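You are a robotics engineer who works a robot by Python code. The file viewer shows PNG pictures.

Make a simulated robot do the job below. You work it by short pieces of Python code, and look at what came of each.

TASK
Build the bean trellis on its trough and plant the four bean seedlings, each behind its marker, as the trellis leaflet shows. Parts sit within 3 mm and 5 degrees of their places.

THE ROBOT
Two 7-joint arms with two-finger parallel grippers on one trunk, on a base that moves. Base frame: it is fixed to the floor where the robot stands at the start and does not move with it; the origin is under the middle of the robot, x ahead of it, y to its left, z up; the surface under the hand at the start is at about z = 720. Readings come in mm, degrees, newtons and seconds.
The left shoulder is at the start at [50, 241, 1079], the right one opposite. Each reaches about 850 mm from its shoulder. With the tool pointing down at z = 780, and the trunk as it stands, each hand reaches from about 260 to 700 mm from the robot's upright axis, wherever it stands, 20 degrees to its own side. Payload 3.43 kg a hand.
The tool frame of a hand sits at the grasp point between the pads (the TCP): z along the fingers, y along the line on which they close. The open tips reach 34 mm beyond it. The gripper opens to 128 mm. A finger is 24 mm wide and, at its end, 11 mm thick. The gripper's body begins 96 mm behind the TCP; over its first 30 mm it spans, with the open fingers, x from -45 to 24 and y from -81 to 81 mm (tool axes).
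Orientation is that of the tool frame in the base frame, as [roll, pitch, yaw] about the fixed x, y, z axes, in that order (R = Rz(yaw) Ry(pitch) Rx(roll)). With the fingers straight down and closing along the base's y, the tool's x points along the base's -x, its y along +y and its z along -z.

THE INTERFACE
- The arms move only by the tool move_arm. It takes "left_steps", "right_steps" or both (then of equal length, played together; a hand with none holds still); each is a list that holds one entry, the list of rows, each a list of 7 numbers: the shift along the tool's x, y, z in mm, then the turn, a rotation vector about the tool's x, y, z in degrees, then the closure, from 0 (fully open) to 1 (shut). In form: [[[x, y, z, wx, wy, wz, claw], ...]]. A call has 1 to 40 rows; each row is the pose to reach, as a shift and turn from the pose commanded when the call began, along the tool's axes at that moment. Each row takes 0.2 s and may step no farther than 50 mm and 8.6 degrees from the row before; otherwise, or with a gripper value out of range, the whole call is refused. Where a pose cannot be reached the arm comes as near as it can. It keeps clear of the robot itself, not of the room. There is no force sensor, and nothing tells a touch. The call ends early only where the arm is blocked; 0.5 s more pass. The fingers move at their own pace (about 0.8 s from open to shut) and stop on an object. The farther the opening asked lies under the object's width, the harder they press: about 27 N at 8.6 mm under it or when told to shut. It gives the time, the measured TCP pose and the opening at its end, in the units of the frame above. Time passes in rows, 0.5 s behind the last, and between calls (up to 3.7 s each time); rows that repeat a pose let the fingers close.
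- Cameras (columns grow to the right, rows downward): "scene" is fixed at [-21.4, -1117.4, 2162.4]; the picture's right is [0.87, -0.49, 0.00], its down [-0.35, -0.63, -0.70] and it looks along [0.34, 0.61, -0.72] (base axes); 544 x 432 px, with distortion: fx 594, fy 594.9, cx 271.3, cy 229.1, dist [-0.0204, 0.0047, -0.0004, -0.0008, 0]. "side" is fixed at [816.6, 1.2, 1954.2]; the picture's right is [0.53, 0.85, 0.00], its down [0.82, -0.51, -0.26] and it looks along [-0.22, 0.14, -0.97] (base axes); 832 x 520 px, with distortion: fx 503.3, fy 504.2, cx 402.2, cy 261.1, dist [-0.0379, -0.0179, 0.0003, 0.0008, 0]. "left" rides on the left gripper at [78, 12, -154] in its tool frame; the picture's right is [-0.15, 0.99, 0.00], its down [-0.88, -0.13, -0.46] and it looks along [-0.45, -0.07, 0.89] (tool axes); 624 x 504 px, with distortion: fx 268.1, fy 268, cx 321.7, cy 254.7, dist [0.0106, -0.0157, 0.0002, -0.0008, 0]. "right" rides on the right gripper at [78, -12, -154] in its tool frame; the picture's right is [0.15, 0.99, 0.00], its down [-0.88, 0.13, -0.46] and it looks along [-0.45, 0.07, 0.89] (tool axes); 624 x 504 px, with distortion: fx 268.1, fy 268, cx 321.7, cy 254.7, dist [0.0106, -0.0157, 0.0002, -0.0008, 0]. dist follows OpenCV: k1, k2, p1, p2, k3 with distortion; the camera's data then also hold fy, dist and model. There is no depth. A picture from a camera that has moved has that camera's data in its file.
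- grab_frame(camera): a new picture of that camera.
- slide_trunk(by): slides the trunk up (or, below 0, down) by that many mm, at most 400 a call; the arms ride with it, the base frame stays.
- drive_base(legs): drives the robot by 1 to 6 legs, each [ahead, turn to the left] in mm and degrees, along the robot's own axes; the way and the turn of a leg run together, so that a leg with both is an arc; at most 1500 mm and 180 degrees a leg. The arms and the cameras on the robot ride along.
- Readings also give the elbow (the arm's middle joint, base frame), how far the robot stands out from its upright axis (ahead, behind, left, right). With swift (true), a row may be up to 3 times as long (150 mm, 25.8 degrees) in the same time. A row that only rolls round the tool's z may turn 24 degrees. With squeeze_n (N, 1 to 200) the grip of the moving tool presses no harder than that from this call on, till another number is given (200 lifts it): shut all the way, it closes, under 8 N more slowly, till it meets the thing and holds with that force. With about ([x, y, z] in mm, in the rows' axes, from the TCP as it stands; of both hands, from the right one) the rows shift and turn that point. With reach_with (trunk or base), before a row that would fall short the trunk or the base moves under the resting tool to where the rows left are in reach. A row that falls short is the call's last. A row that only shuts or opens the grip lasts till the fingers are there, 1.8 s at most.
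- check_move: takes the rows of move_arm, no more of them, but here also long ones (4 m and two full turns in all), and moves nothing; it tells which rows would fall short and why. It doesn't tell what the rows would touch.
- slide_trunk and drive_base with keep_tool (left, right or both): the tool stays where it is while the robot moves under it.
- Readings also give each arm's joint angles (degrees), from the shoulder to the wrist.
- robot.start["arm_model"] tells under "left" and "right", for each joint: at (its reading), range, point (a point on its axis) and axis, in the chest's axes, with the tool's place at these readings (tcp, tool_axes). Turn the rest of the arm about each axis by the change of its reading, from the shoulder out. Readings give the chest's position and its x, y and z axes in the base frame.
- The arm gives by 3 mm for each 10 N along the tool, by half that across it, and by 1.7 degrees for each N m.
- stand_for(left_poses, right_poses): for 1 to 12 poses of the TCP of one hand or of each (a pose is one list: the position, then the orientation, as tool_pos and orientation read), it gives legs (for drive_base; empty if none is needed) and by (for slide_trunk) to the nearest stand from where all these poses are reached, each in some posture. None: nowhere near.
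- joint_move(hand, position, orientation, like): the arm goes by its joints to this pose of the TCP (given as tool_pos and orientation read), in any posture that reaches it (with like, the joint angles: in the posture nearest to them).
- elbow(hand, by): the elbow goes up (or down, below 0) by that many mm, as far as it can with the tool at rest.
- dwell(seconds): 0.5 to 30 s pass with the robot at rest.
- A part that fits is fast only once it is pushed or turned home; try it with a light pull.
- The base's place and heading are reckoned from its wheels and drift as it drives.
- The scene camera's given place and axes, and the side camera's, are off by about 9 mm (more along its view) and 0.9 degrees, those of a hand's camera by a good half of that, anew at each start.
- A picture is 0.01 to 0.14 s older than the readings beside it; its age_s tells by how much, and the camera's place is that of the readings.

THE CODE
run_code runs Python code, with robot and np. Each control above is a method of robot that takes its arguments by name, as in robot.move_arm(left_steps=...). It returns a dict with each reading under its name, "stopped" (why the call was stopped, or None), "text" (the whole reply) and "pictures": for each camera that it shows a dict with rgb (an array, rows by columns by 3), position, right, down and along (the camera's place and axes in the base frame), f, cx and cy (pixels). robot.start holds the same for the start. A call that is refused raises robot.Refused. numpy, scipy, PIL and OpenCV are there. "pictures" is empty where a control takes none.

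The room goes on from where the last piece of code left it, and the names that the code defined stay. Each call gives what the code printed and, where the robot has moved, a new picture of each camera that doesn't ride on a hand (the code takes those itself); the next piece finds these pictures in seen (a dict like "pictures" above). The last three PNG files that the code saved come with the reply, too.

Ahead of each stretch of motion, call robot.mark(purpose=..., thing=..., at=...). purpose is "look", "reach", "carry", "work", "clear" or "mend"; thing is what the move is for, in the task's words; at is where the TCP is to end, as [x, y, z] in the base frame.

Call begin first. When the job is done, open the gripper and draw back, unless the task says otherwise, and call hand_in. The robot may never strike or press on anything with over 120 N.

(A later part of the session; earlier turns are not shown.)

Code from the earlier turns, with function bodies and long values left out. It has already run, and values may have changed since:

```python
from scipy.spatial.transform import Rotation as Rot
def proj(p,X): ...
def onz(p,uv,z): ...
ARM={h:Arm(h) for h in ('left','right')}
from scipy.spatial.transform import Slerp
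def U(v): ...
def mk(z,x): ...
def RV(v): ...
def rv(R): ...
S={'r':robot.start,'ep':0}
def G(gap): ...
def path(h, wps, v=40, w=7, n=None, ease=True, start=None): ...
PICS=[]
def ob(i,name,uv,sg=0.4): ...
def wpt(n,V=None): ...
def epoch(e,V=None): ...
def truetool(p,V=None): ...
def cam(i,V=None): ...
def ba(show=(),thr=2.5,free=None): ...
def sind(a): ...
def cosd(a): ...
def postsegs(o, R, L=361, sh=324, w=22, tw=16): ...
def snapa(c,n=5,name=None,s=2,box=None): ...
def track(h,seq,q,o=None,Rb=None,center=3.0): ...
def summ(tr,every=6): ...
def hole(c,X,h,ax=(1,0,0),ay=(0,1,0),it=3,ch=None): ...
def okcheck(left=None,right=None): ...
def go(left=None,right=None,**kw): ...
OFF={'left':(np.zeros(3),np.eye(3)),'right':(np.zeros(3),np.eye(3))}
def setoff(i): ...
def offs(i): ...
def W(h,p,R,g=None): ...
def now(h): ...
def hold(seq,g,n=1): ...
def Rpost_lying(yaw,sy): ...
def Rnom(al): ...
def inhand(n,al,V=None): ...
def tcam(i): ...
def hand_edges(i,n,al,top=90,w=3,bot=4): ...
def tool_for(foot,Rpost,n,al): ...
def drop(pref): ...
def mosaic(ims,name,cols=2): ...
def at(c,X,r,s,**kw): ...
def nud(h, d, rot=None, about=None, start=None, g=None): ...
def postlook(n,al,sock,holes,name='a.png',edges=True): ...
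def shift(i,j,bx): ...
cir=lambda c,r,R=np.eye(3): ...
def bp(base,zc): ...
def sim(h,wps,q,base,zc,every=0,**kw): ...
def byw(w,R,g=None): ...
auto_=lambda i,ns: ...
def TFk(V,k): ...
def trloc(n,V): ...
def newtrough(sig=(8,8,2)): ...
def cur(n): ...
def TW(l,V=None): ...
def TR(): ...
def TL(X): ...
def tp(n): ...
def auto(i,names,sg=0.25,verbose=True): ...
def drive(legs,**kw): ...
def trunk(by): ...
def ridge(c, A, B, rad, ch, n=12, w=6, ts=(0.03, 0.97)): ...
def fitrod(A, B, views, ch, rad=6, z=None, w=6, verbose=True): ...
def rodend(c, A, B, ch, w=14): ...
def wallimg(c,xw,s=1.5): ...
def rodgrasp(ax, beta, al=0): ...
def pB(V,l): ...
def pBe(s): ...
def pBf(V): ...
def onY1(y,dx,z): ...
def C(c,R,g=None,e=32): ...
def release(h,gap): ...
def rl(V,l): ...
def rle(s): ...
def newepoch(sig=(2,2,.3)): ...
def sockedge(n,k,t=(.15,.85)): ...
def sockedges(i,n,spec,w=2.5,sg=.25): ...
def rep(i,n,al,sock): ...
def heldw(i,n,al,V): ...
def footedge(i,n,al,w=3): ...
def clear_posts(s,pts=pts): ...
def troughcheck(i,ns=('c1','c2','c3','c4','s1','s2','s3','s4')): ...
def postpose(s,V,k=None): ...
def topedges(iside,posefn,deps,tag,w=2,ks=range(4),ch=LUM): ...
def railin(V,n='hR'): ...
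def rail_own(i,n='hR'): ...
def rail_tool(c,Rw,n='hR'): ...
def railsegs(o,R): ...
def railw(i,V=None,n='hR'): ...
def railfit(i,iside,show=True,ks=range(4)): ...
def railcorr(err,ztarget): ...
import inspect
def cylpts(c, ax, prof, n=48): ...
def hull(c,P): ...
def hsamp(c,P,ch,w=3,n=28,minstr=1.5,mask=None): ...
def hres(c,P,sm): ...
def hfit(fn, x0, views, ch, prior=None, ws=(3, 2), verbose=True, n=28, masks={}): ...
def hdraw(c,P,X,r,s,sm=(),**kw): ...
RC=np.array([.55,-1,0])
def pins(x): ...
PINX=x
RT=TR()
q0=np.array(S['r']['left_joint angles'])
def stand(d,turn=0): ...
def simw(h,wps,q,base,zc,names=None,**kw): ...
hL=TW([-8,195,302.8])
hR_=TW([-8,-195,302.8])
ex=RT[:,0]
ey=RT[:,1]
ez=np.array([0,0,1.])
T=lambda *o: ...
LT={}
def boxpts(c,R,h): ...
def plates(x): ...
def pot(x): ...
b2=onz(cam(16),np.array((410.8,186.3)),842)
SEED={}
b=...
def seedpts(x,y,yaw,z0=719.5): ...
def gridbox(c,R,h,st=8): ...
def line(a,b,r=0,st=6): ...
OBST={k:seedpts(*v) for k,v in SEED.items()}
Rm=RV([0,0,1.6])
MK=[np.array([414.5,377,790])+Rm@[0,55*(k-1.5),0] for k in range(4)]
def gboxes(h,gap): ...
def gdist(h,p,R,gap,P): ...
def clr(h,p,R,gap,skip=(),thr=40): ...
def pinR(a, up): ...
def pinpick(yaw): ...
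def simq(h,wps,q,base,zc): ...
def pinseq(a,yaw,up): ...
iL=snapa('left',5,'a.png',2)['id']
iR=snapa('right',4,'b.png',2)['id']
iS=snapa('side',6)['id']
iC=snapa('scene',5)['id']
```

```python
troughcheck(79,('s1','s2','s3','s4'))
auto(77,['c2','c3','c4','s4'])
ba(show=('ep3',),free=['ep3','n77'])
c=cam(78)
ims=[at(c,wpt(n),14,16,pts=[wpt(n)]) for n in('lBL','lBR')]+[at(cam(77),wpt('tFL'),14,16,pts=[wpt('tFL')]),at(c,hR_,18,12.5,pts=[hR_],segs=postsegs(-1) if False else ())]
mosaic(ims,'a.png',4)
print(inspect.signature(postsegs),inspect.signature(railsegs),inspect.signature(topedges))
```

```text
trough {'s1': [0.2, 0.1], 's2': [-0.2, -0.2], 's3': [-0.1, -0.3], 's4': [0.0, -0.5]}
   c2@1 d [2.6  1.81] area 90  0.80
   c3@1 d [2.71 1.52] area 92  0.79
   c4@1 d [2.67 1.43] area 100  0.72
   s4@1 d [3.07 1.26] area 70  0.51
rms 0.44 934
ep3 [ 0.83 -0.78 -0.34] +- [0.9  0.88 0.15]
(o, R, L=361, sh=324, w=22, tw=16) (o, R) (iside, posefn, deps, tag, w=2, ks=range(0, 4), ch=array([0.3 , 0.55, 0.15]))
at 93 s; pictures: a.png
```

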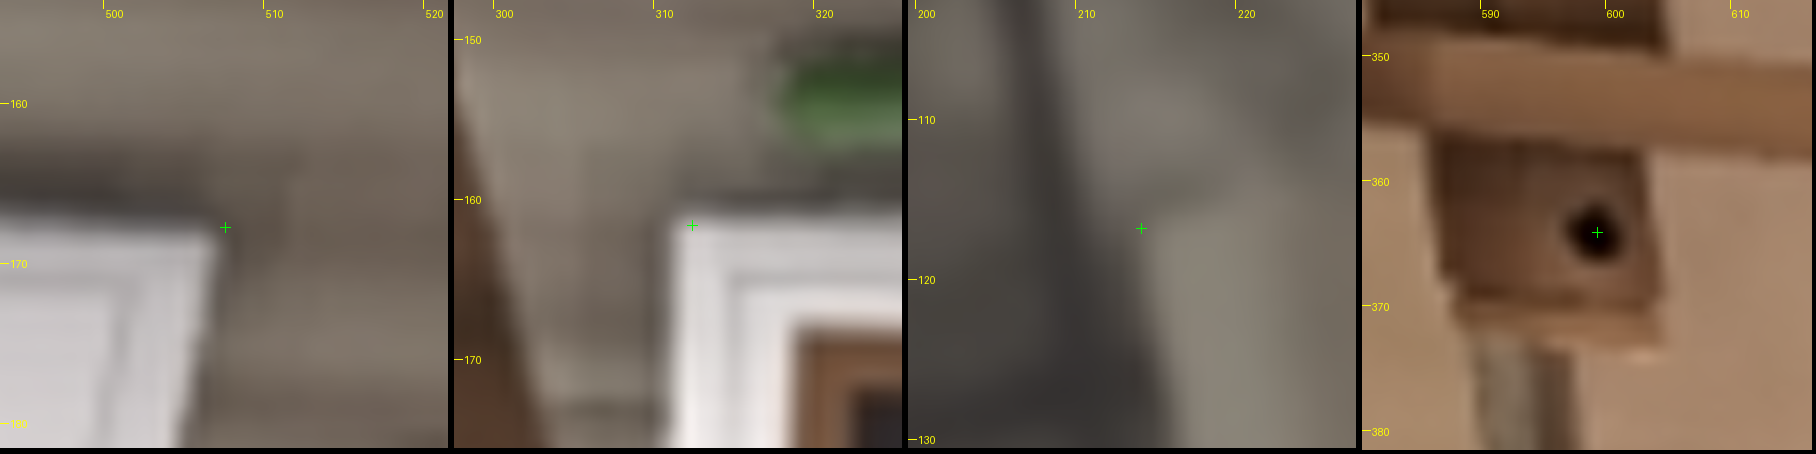

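```python
ob(78,'lBL',(507.0,168.0),.5); ob(78,'lBR',(311.3,161.0),.5)
ba(show=('ep3',),free=['ep3','n77','n78']); setoff(77); print(OFF['left'][0])
Rt=pinR(15,1); tP=np.array([-36.45,0,12.4])
def pintool(o,Rf): return o+Rf@tP,Rf@Rt
PF=pinpick(20); g,Rg=pintool(np.array([421.94,190.38,750.2]),PF); print(g,clr('left',g,Rg,30))
OFF['left']=(OFF['left'][0]*.5,np.eye(3))
seq=path('left',[W('left',g+[25,25,120],Rg,G(32)),W('left',g+[0,0,38],Rg,G(30))])
def pathclr(h,seq,skip=(),gap=None):
    te,Re=epoch(S['ep']); m={}
    for p,R,g_ in seq:
        for n,v in clr(h,Re@p+te+OFF[h][0],Re@R,gap if gap is not None else 128*(1-g_),skip).items():
            if n not in m or v[0]<m[n][0]: m[n]=v
    return m
def Q(h): return np.array(S['r'][h+'_joint angles'])
print(len(seq),pathclr('left',seq)); summ(track('left',seq,Q('left')),4)
robot.mark(purpose='reach',thing='red pin',at=g.tolist())
go(left=seq)
i=snapa('left',5,'a.png',2)['id']; print(i)
```

```text
rms 0.44 938
ep3 [ 1.   -0.38 -0.24] +- [0.78 0.77 0.12]
[-0.31  2.79 -0.3 ]
[433.59 194.62 786.65] {'G2': (29.7, 4), 'G1': (36.7, 5), 'pholder': (8.5, 0)}
15 {'G2': (37.0, 0)}
  max err 0.2 min margin 7 min elbow z 1107
      [ 130.   50. -118.   92.  102. -108.  -47.] [ 330.  473. 1221.] 0.2
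      [ 133.   52. -121.   98.  112.  -99.  -67.] [ 320.  480. 1225.] 0.2
      [ 123.   55. -114.  104.  115.  -93.  -86.] [ 331.  490. 1188.] 0.2
      [ 105.   55. -106.  110.  111.  -85.  -98.] [ 353.  485. 1135.] 0.2
      [  96.   54. -105.  112.  105.  -80.  -94.] [ 361.  480. 1107.] 0.2
left tcp [433.2 197.1 823.7] err [ 0.01  4.2  -1.1 ] rot err [0.22, -0.03, -0.09] gap 31.2 q [101.8, 53.3, -112.0, 112.5, 107.1, -77.0, -95.8] elb [360.4, 477.4, 1123.6]
t 96.7 chest [34.9, 49.5, 1091.3] base [36.3, 48.8, -9.6]
81
at 97 s; pictures: scene, side, a.png
```

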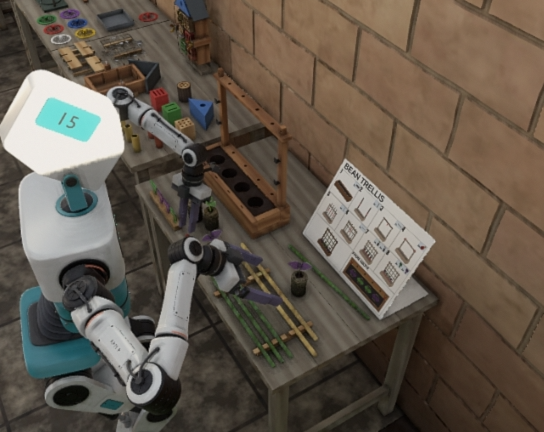

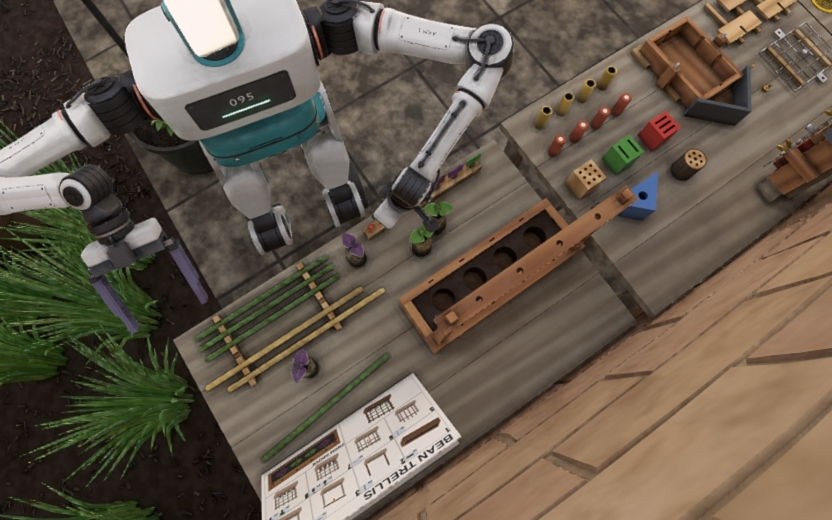

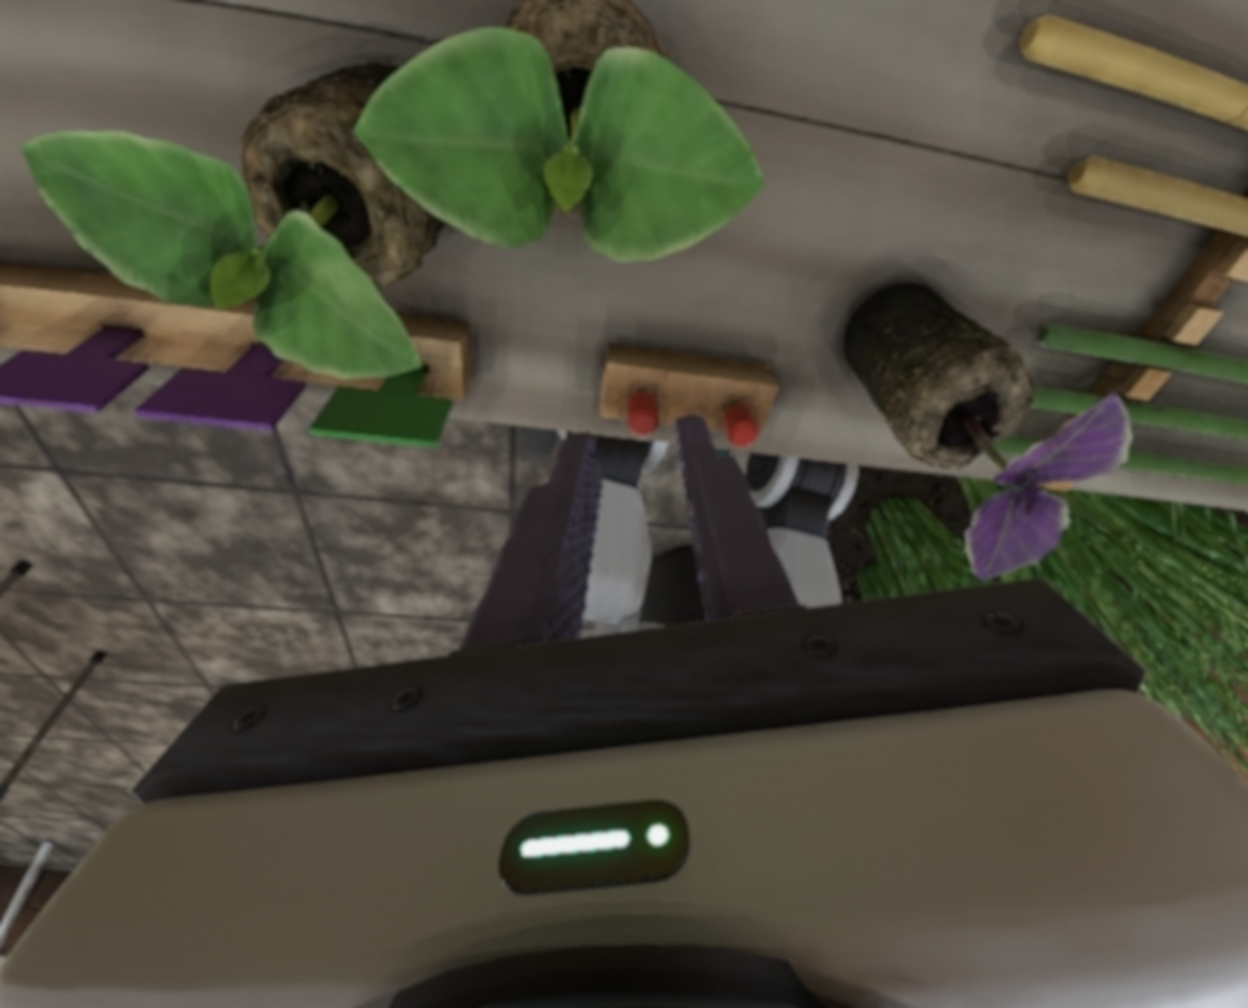

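```python
c=cam(81)
x,sm=hfit(pins,PINX,[(c,[0,1])],RC,prior=[5,5,5,5,.05,1,1]); print(x, x-PINX)
mosaic([hdraw(c,pins(PINX),[422,168,750.],45,10,np.concatenate([s for cc,k,s in sm]),gamma=.8),at(c,[422,190,750.],22,20,gamma=.7)],'a.png',2)
print(truetool(PICS[81]),offs(81))
```

```text
view 81 0 28 mean 0.02 sd 0.43
  view 81 1 28 mean 0.08 sd 0.29
[424.16 145.66 423.07 190.6  765.76   6.53  15.64] [ 0.95  0.06  1.13  0.22 -0.   -0.07  0.46]
(array([433.9 , 197.6 , 824.03]), array([[ 0.91,  0.34, -0.24],
       [ 0.33, -0.94, -0.09],
       [-0.26, -0.  , -0.97]])) (array([ 0.15,  4.37, -0.77]), array([[ 1., -0., -0.],
       [ 0.,  1., -0.],
       [ 0.,  0.,  1.]]))
at 97 s; pictures: a.png
```

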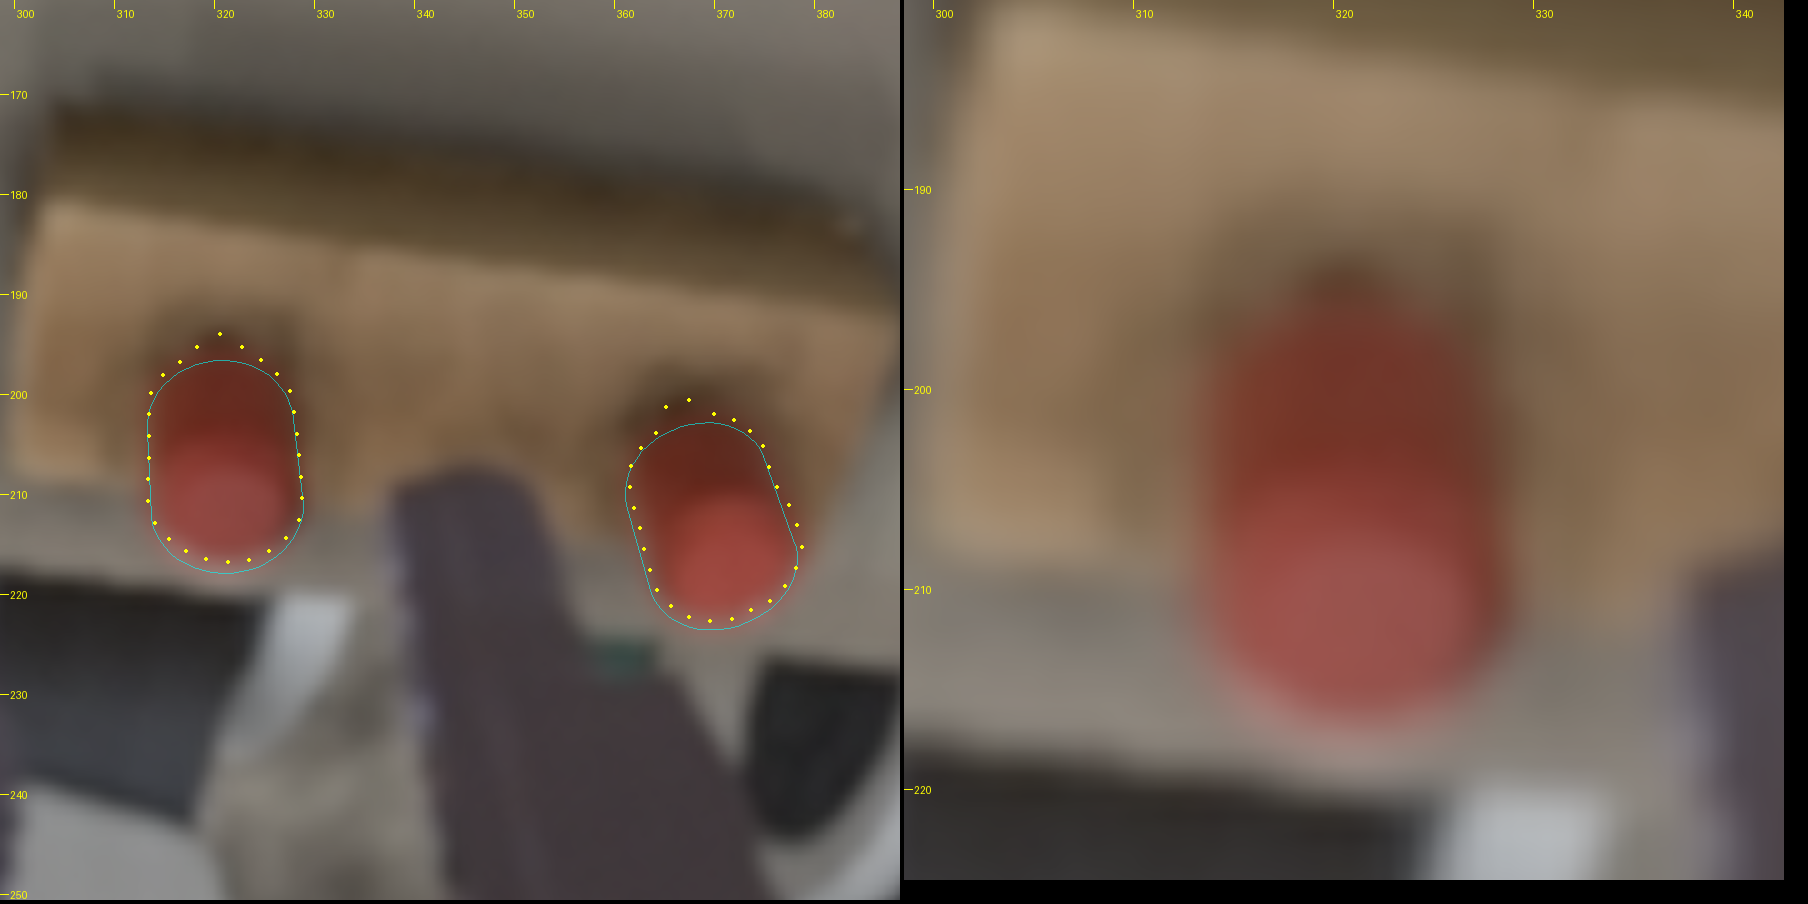

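```python
setoff(81)
g,Rg=pintool(np.array([422.7,190.5,750.0]),PF)
seq=path('left',[W('left',g,Rg,G(26))],v=16)
go(left=hold(hold(seq,G(26)),1.0))
i=snapa('left',6,'a.png',2)['id']; print(i); t,R=truetool(PICS[i]); print(t-g,rv(R@Rg.T))
at(cam(i),[422,190,750.],35,20,gamma=.7,name='b.png')
```

```text
left tcp [434.  195.5 786.2] err [ 0.34  5.45 -1.02] rot err [0.03, 0.33, 0.11] gap 12.7 q [96.7, 52.1, -113.1, 110.5, 103.8, -73.0, -96.7] elb [365.7, 471.9, 1106.7]
t 98.6 chest [34.9, 49.6, 1091.3] base [36.3, 48.8, -9.6]
82
[ 0.07  0.84 -0.36] [-0.21  0.34  0.11]
at 99 s; pictures: scene, side, a.png, b.png
```

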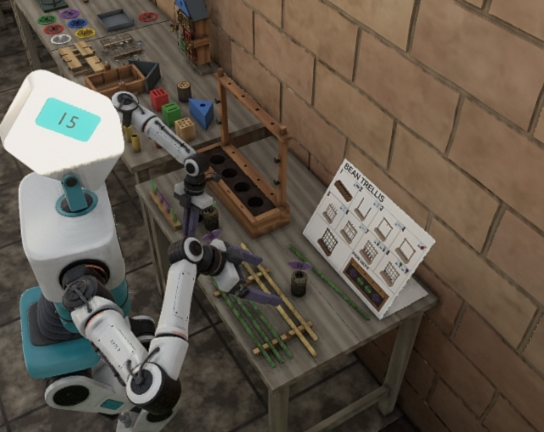

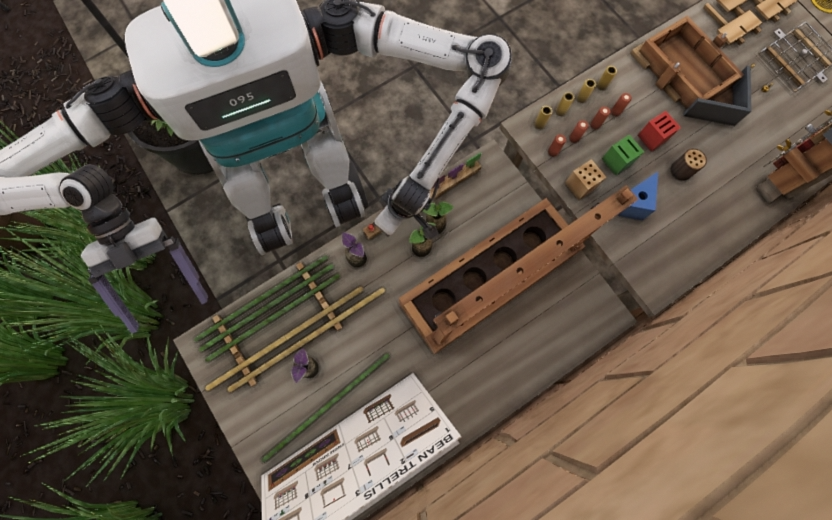

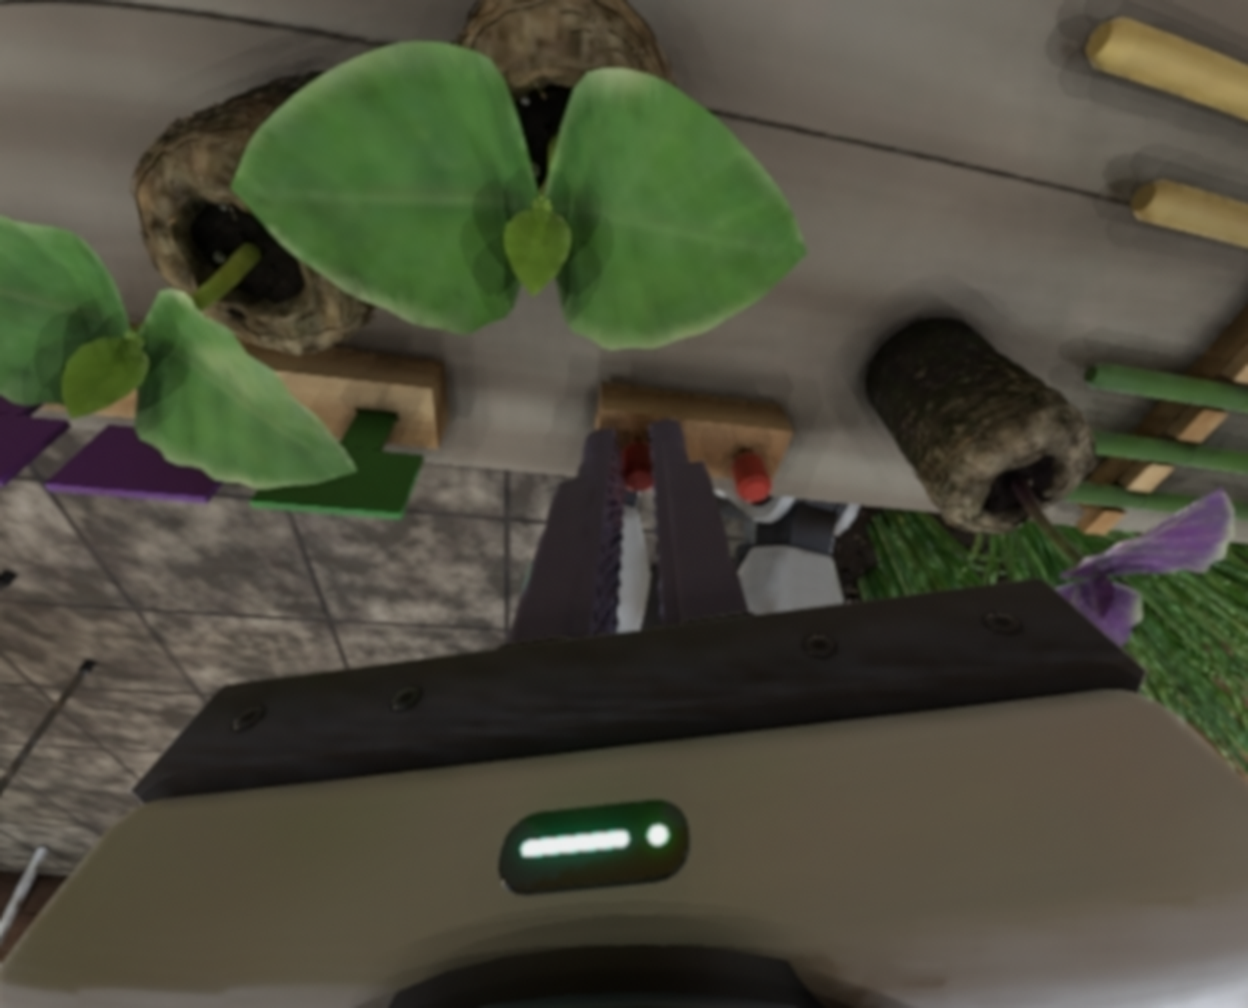

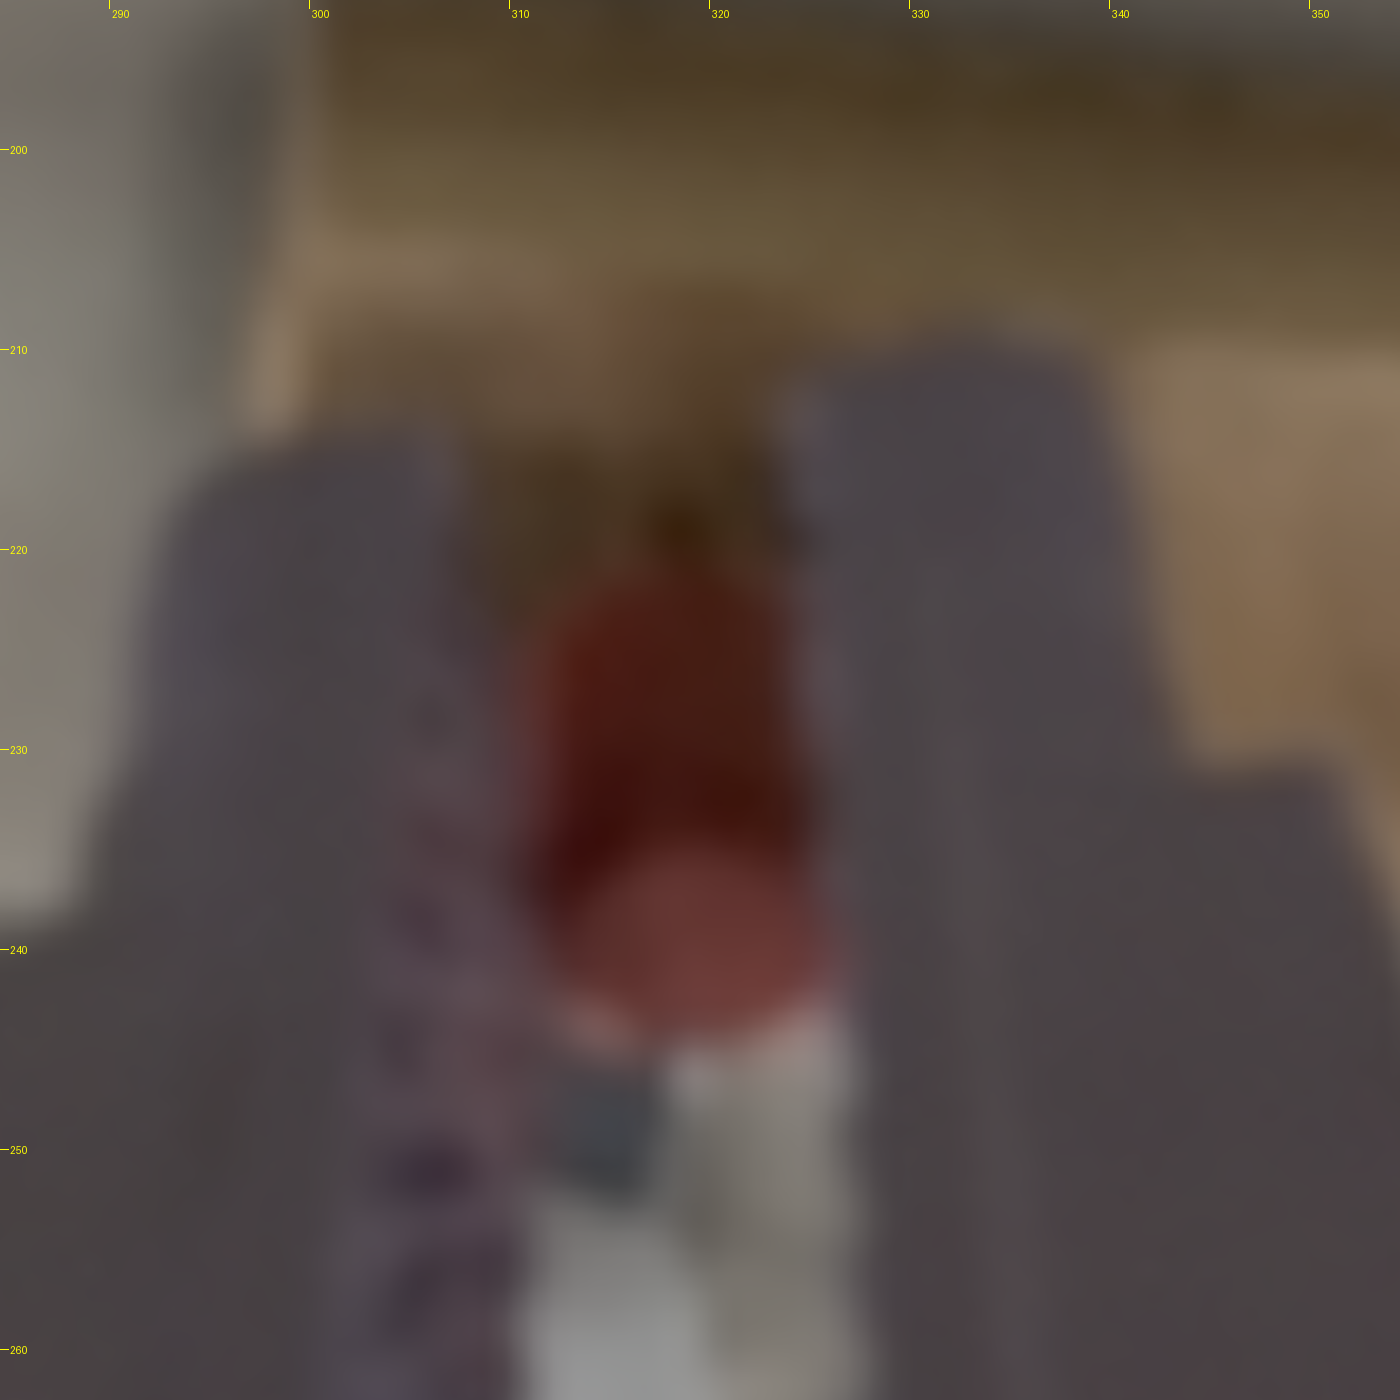

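```python
t,R=truetool(PICS[82]); pinI=R.T@(np.array([422.7,190.5,750.0])-t); print('pin in hand',pinI,'nominal',Rt.T@(-tP))
e,Ri=pintool(hL-ex*52,RT)
a=nud('left',[0,0,18]); b=nud('left',[0,0,45])
s1=path('left',[a,b],v=18,ease=False)
Rmid=Slerp([0,1],Rot.from_matrix([Rg,Ri]))(.12).as_matrix()
s2=path('left',[W('left',g+[10,25,135],Rmid),W('left',e-ex*25,Ri),W('left',e,Ri)],start=s1[-1])
seq=s1+s2; print(len(seq),pathclr('left',seq,gap=13)); summ(track('left',seq,Q('left')),4); print(okcheck(seq))
```

```text
pin in hand [-2.72  0.69 38.18] nominal [-2.54  0.   38.42]
19 {'pholder': (22.5, 0)}
  max err 0.2 min margin 14 min elbow z 1052
      [  97.   52. -110.  111.  104.  -76.  -95.] [ 366.  474. 1109.] 0.2
      [ 107.   57. -103.  118.  107.  -86.  -92.] [ 344.  494. 1142.] 0.1
      [ 131.   72. -106.  128.   98.  -94. -101.] [ 262.  549. 1161.] 0.1
      [ 132.   96.  -94.  127.   78.  -91. -133.] [ 171.  586. 1083.] 0.0
      [ 122.  107.  -95.  118.   63.  -52. -150.] [ 119.  587. 1052.] 0.1
      [ 117.  102.  -96.  113.   59.  -43. -147.] [ 137.  588. 1068.] 0.1
True
at 99 s; pictures: scene, side
```

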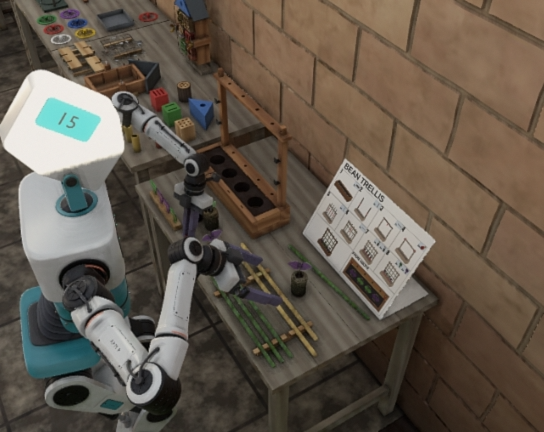

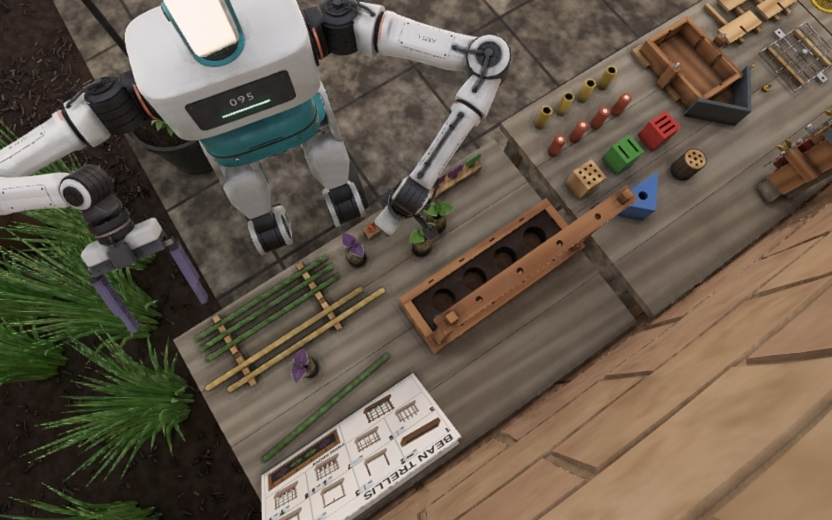

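```python
e,Ri=pintool(hL-ex*42,RT)
s2=path('left',[W('left',g+[10,25,135],Rmid),W('left',e-ex*35,Ri),W('left',e,Ri)],start=s1[-1])
robot.mark(purpose='carry',thing='red pin',at=pintool(hL,RT)[0].tolist())
go(left=s1+s2)
i=snapa('left',8,'a.png',2)['id']; j=snapa('side',8)['id']; k=snapa('scene',6)['id']; print(i,j,k)
def pinsegs(i,pinI=None,L=30):
    t,R=truetool(PICS[i]); o=t+R@(pinI if pinI is not None else Rt.T@(-tP)); ax=R@Rt.T@[1,0,0]; return o,ax
o,ax=pinsegs(i); print('pin front rel hole',RT.T@(o-hL),RT.T@ax)
mosaic([at(cam(i),hL-ex*15,35,13,pts=[hL,o,o+ax*30],gamma=.8),at(cam(j),hL-ex*15,25,18,pts=[hL,o,o+ax*30],gamma=.8),at(cam(k),hL-ex*15,20,22,pts=[hL,o,o+ax*30],gamma=.8)],'b.png',2)
```

```text
left tcp [ 643.8  521.4 1116. ] err [0.59 3.28 0.28] rot err [0.27, 0.06, -0.06] gap 12.7 q [132.5, 101.3, -109.6, 109.8, 58.6, -44.4, -150.3] elb [150.2, 588.0, 1059.2]
t 102.9 chest [34.7, 49.6, 1091.0] base [36.3, 48.8, -9.6]
83 84 85
pin front rel hole [-41.3   -0.22   1.05] [ 1. -0. -0.]
at 103 s; pictures: scene, side, a.png, b.png
```

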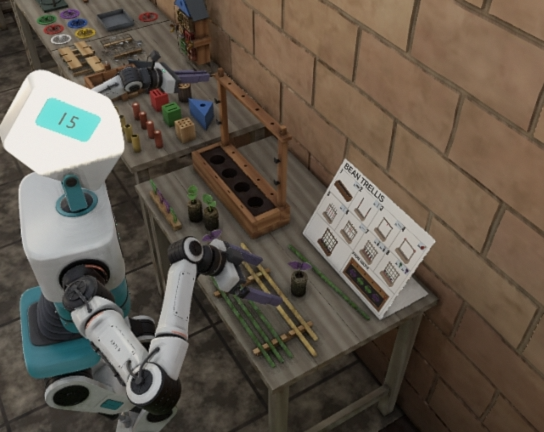

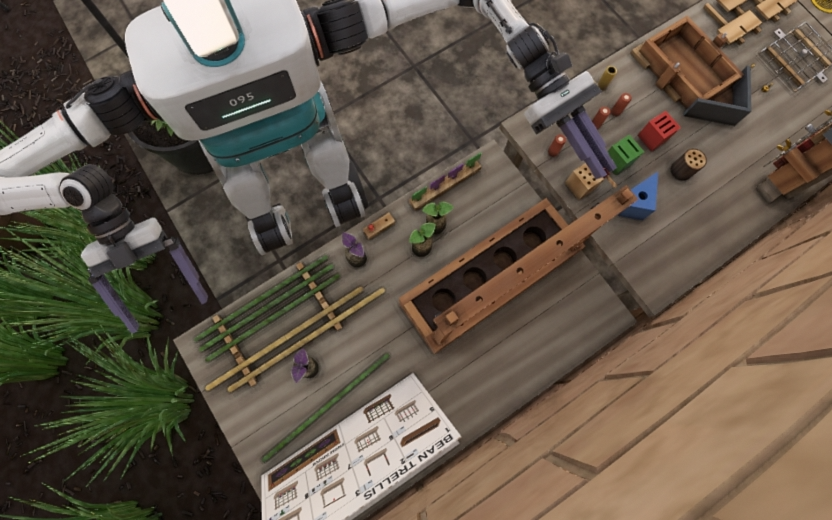

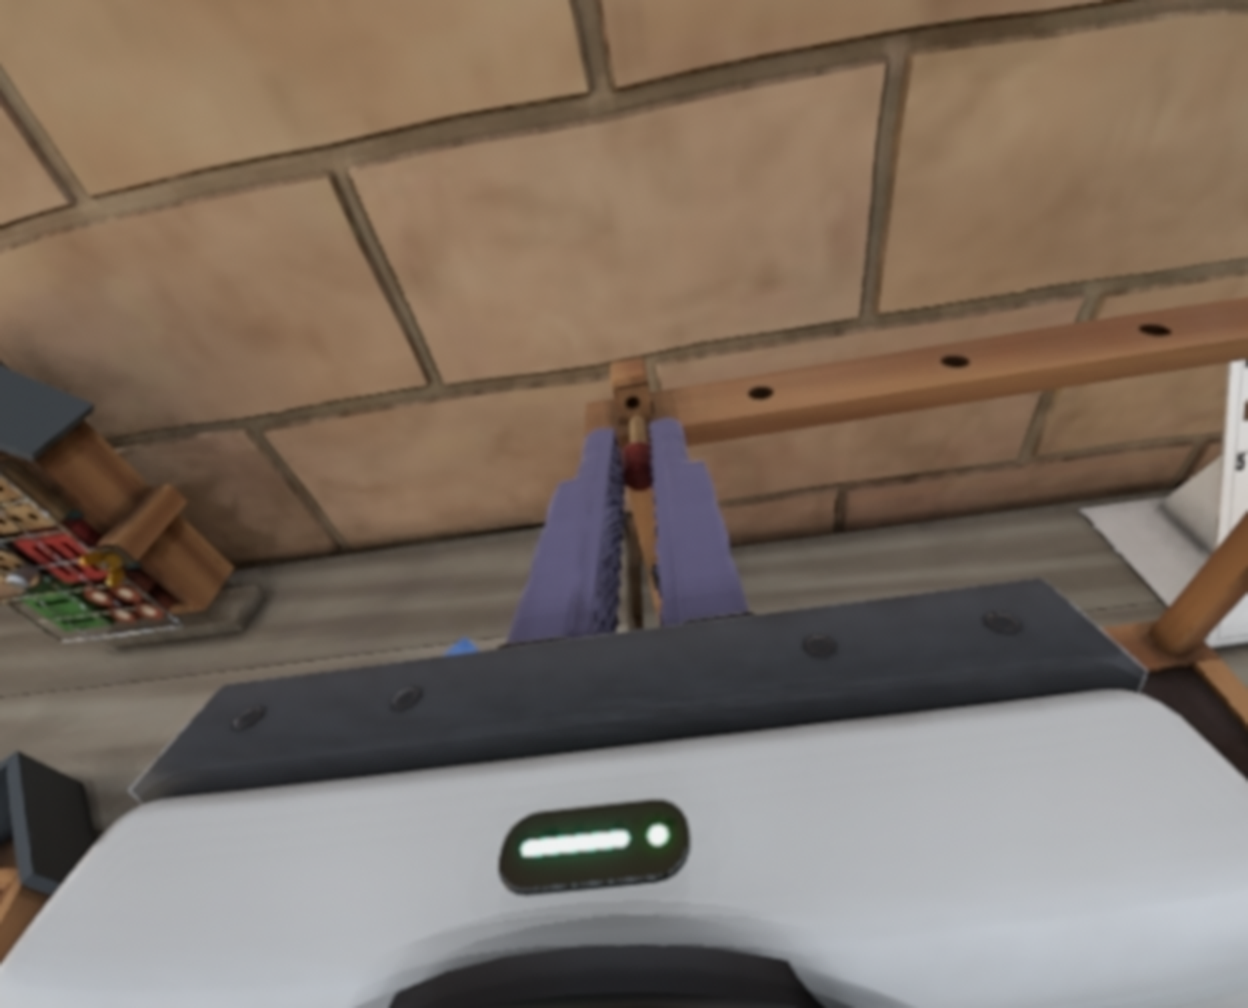

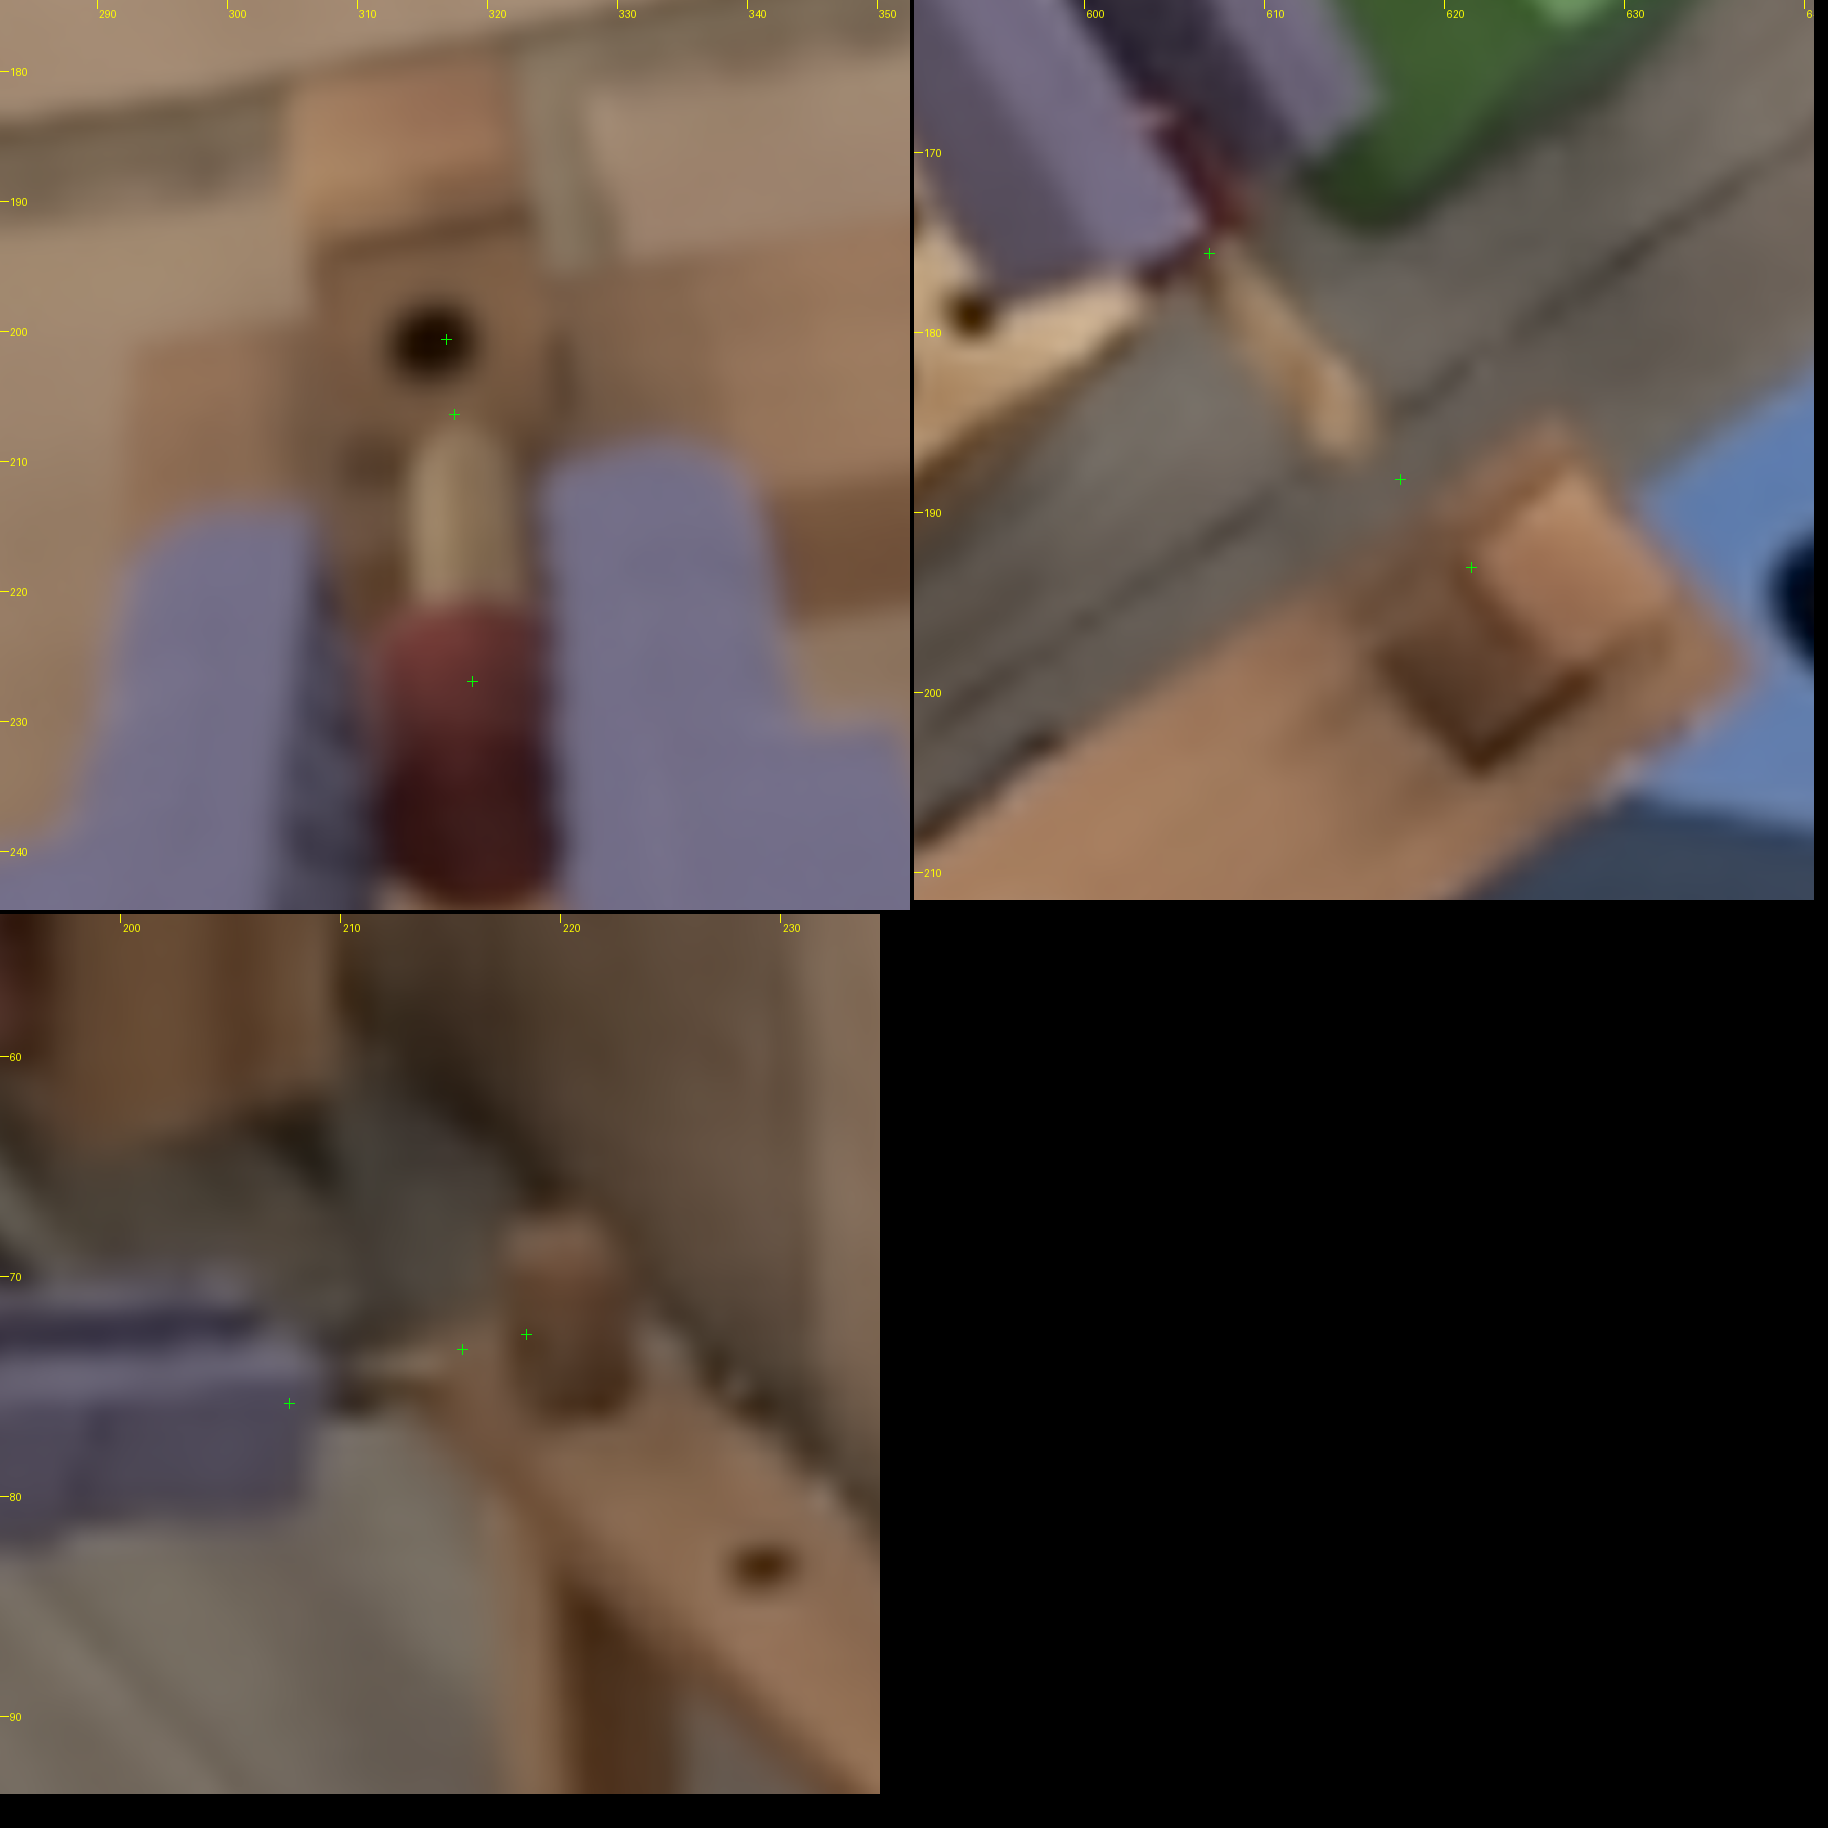

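```python
c=cam(83)
H,ar,tc,ct=hole(c,hL,7,ax=ey,ay=ez); print('hole seen',RT.T@(H-hL),'dia',2*np.sqrt(ar/np.pi),tc,ct)
SH=np.array([.5,.5,-.6])
def shaft(x): 
    a=U(ax+x[2]*ey*.0175+x[3]*ez*.0175); b=o+x[0]*ey+x[1]*ez
    return [cylpts(b,a,[(0,x[5]),(x[4]-4,x[5]),(x[4],x[5]-1.2)])]
ims=[]
for cc,r in((c,18),(cam(84),14)):
    ims.append(hdraw(cc,shaft([0,0,0,0,26,3]),o+ax*18,r,400/r,gamma=.8))
mosaic(ims,'a.png',2)
for cc in (c,cam(84)):
    s=ridge(cc,o+ax*10,o+ax*20,3,np.array([.3,1,-.6]),n=5,w=2); print([(round(float((uv-proj(cc,o+ax*(10+10*t)))@nn),2),round(d,1)) for t,uv,nn,d in s], s[0][2])
```

```text
hole seen [-0.    1.06 -0.2 ] dia 6.5187705746970455 False 0.845015
[(0.12, np.float64(6.9)), (0.12, np.float64(6.8)), (0.11, np.float64(6.7)), (0.13, np.float64(6.6)), (0.12, np.float64(6.5))] [ 1.   -0.07]
[(0.2, np.float64(5.8)), (0.27, np.float64(6.3)), (0.14, np.float64(6.0)), (0.16, np.float64(6.1)), (0.2, np.float64(6.1))] [-0.76  0.65]
at 103 s; pictures: a.png
```

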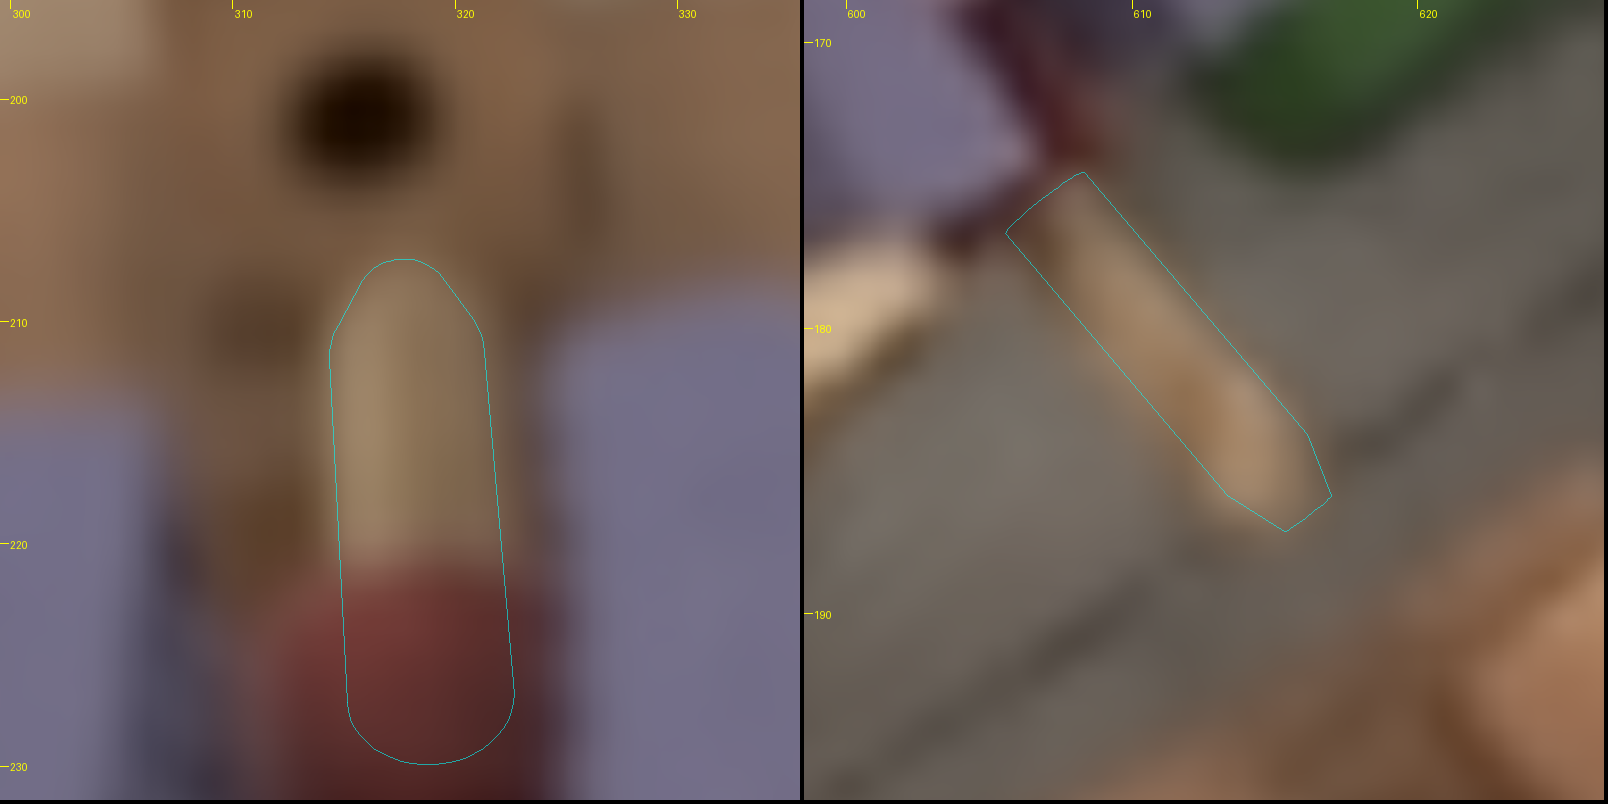

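```python
d=RT@[13.3,1.35,-1.2]
go(left=path('left',[nud('left',d)],n=2))
def pinlook(Hn,name='a.png'):
    i=snapa('left',8)['id']; j=snapa('side',6)['id']; c=cam(i); o,ax=pinsegs(i); r=hole(c,Hn,7,ax=ey,ay=ez)
    print(i,'pin front rel nominal hole',RT.T@(o-Hn),'hole seen',RT.T@(r[0]-Hn),'dia %.1f'%(2*np.sqrt(r[1]/np.pi)),r[2],'axis',rv(RT.T@truetool(PICS[i])[1]@Rt.T))
    P=[cylpts(o,ax,[(0,3),(21.5,3),(25.5,1.8)])]
    mosaic([hdraw(c,P,o+ax*12,26,17,gamma=.8),hdraw(cam(j),P,o+ax*12,22,20,gamma=.8)],name,2); return i,j
pinlook(hL)
```

```text
left tcp [ 658.4  523.6 1115.8] err [1.97 3.53 1.28] rot err [0.24, 0.16, -0.06] gap 12.7 q [131.5, 99.0, -110.4, 107.1, 58.5, -42.5, -149.5] elb [162.3, 585.3, 1065.4]
t 103.6 chest [34.9, 49.5, 1091.0] base [36.4, 48.8, -9.6]
86 pin front rel nominal hole [-26.97   0.25  -0.12] hole seen [ 0.   -0.59  0.75] dia 6.9 False axis [ 0.06  0.18 -0.13]
at 104 s; pictures: scene, side, a.png
```

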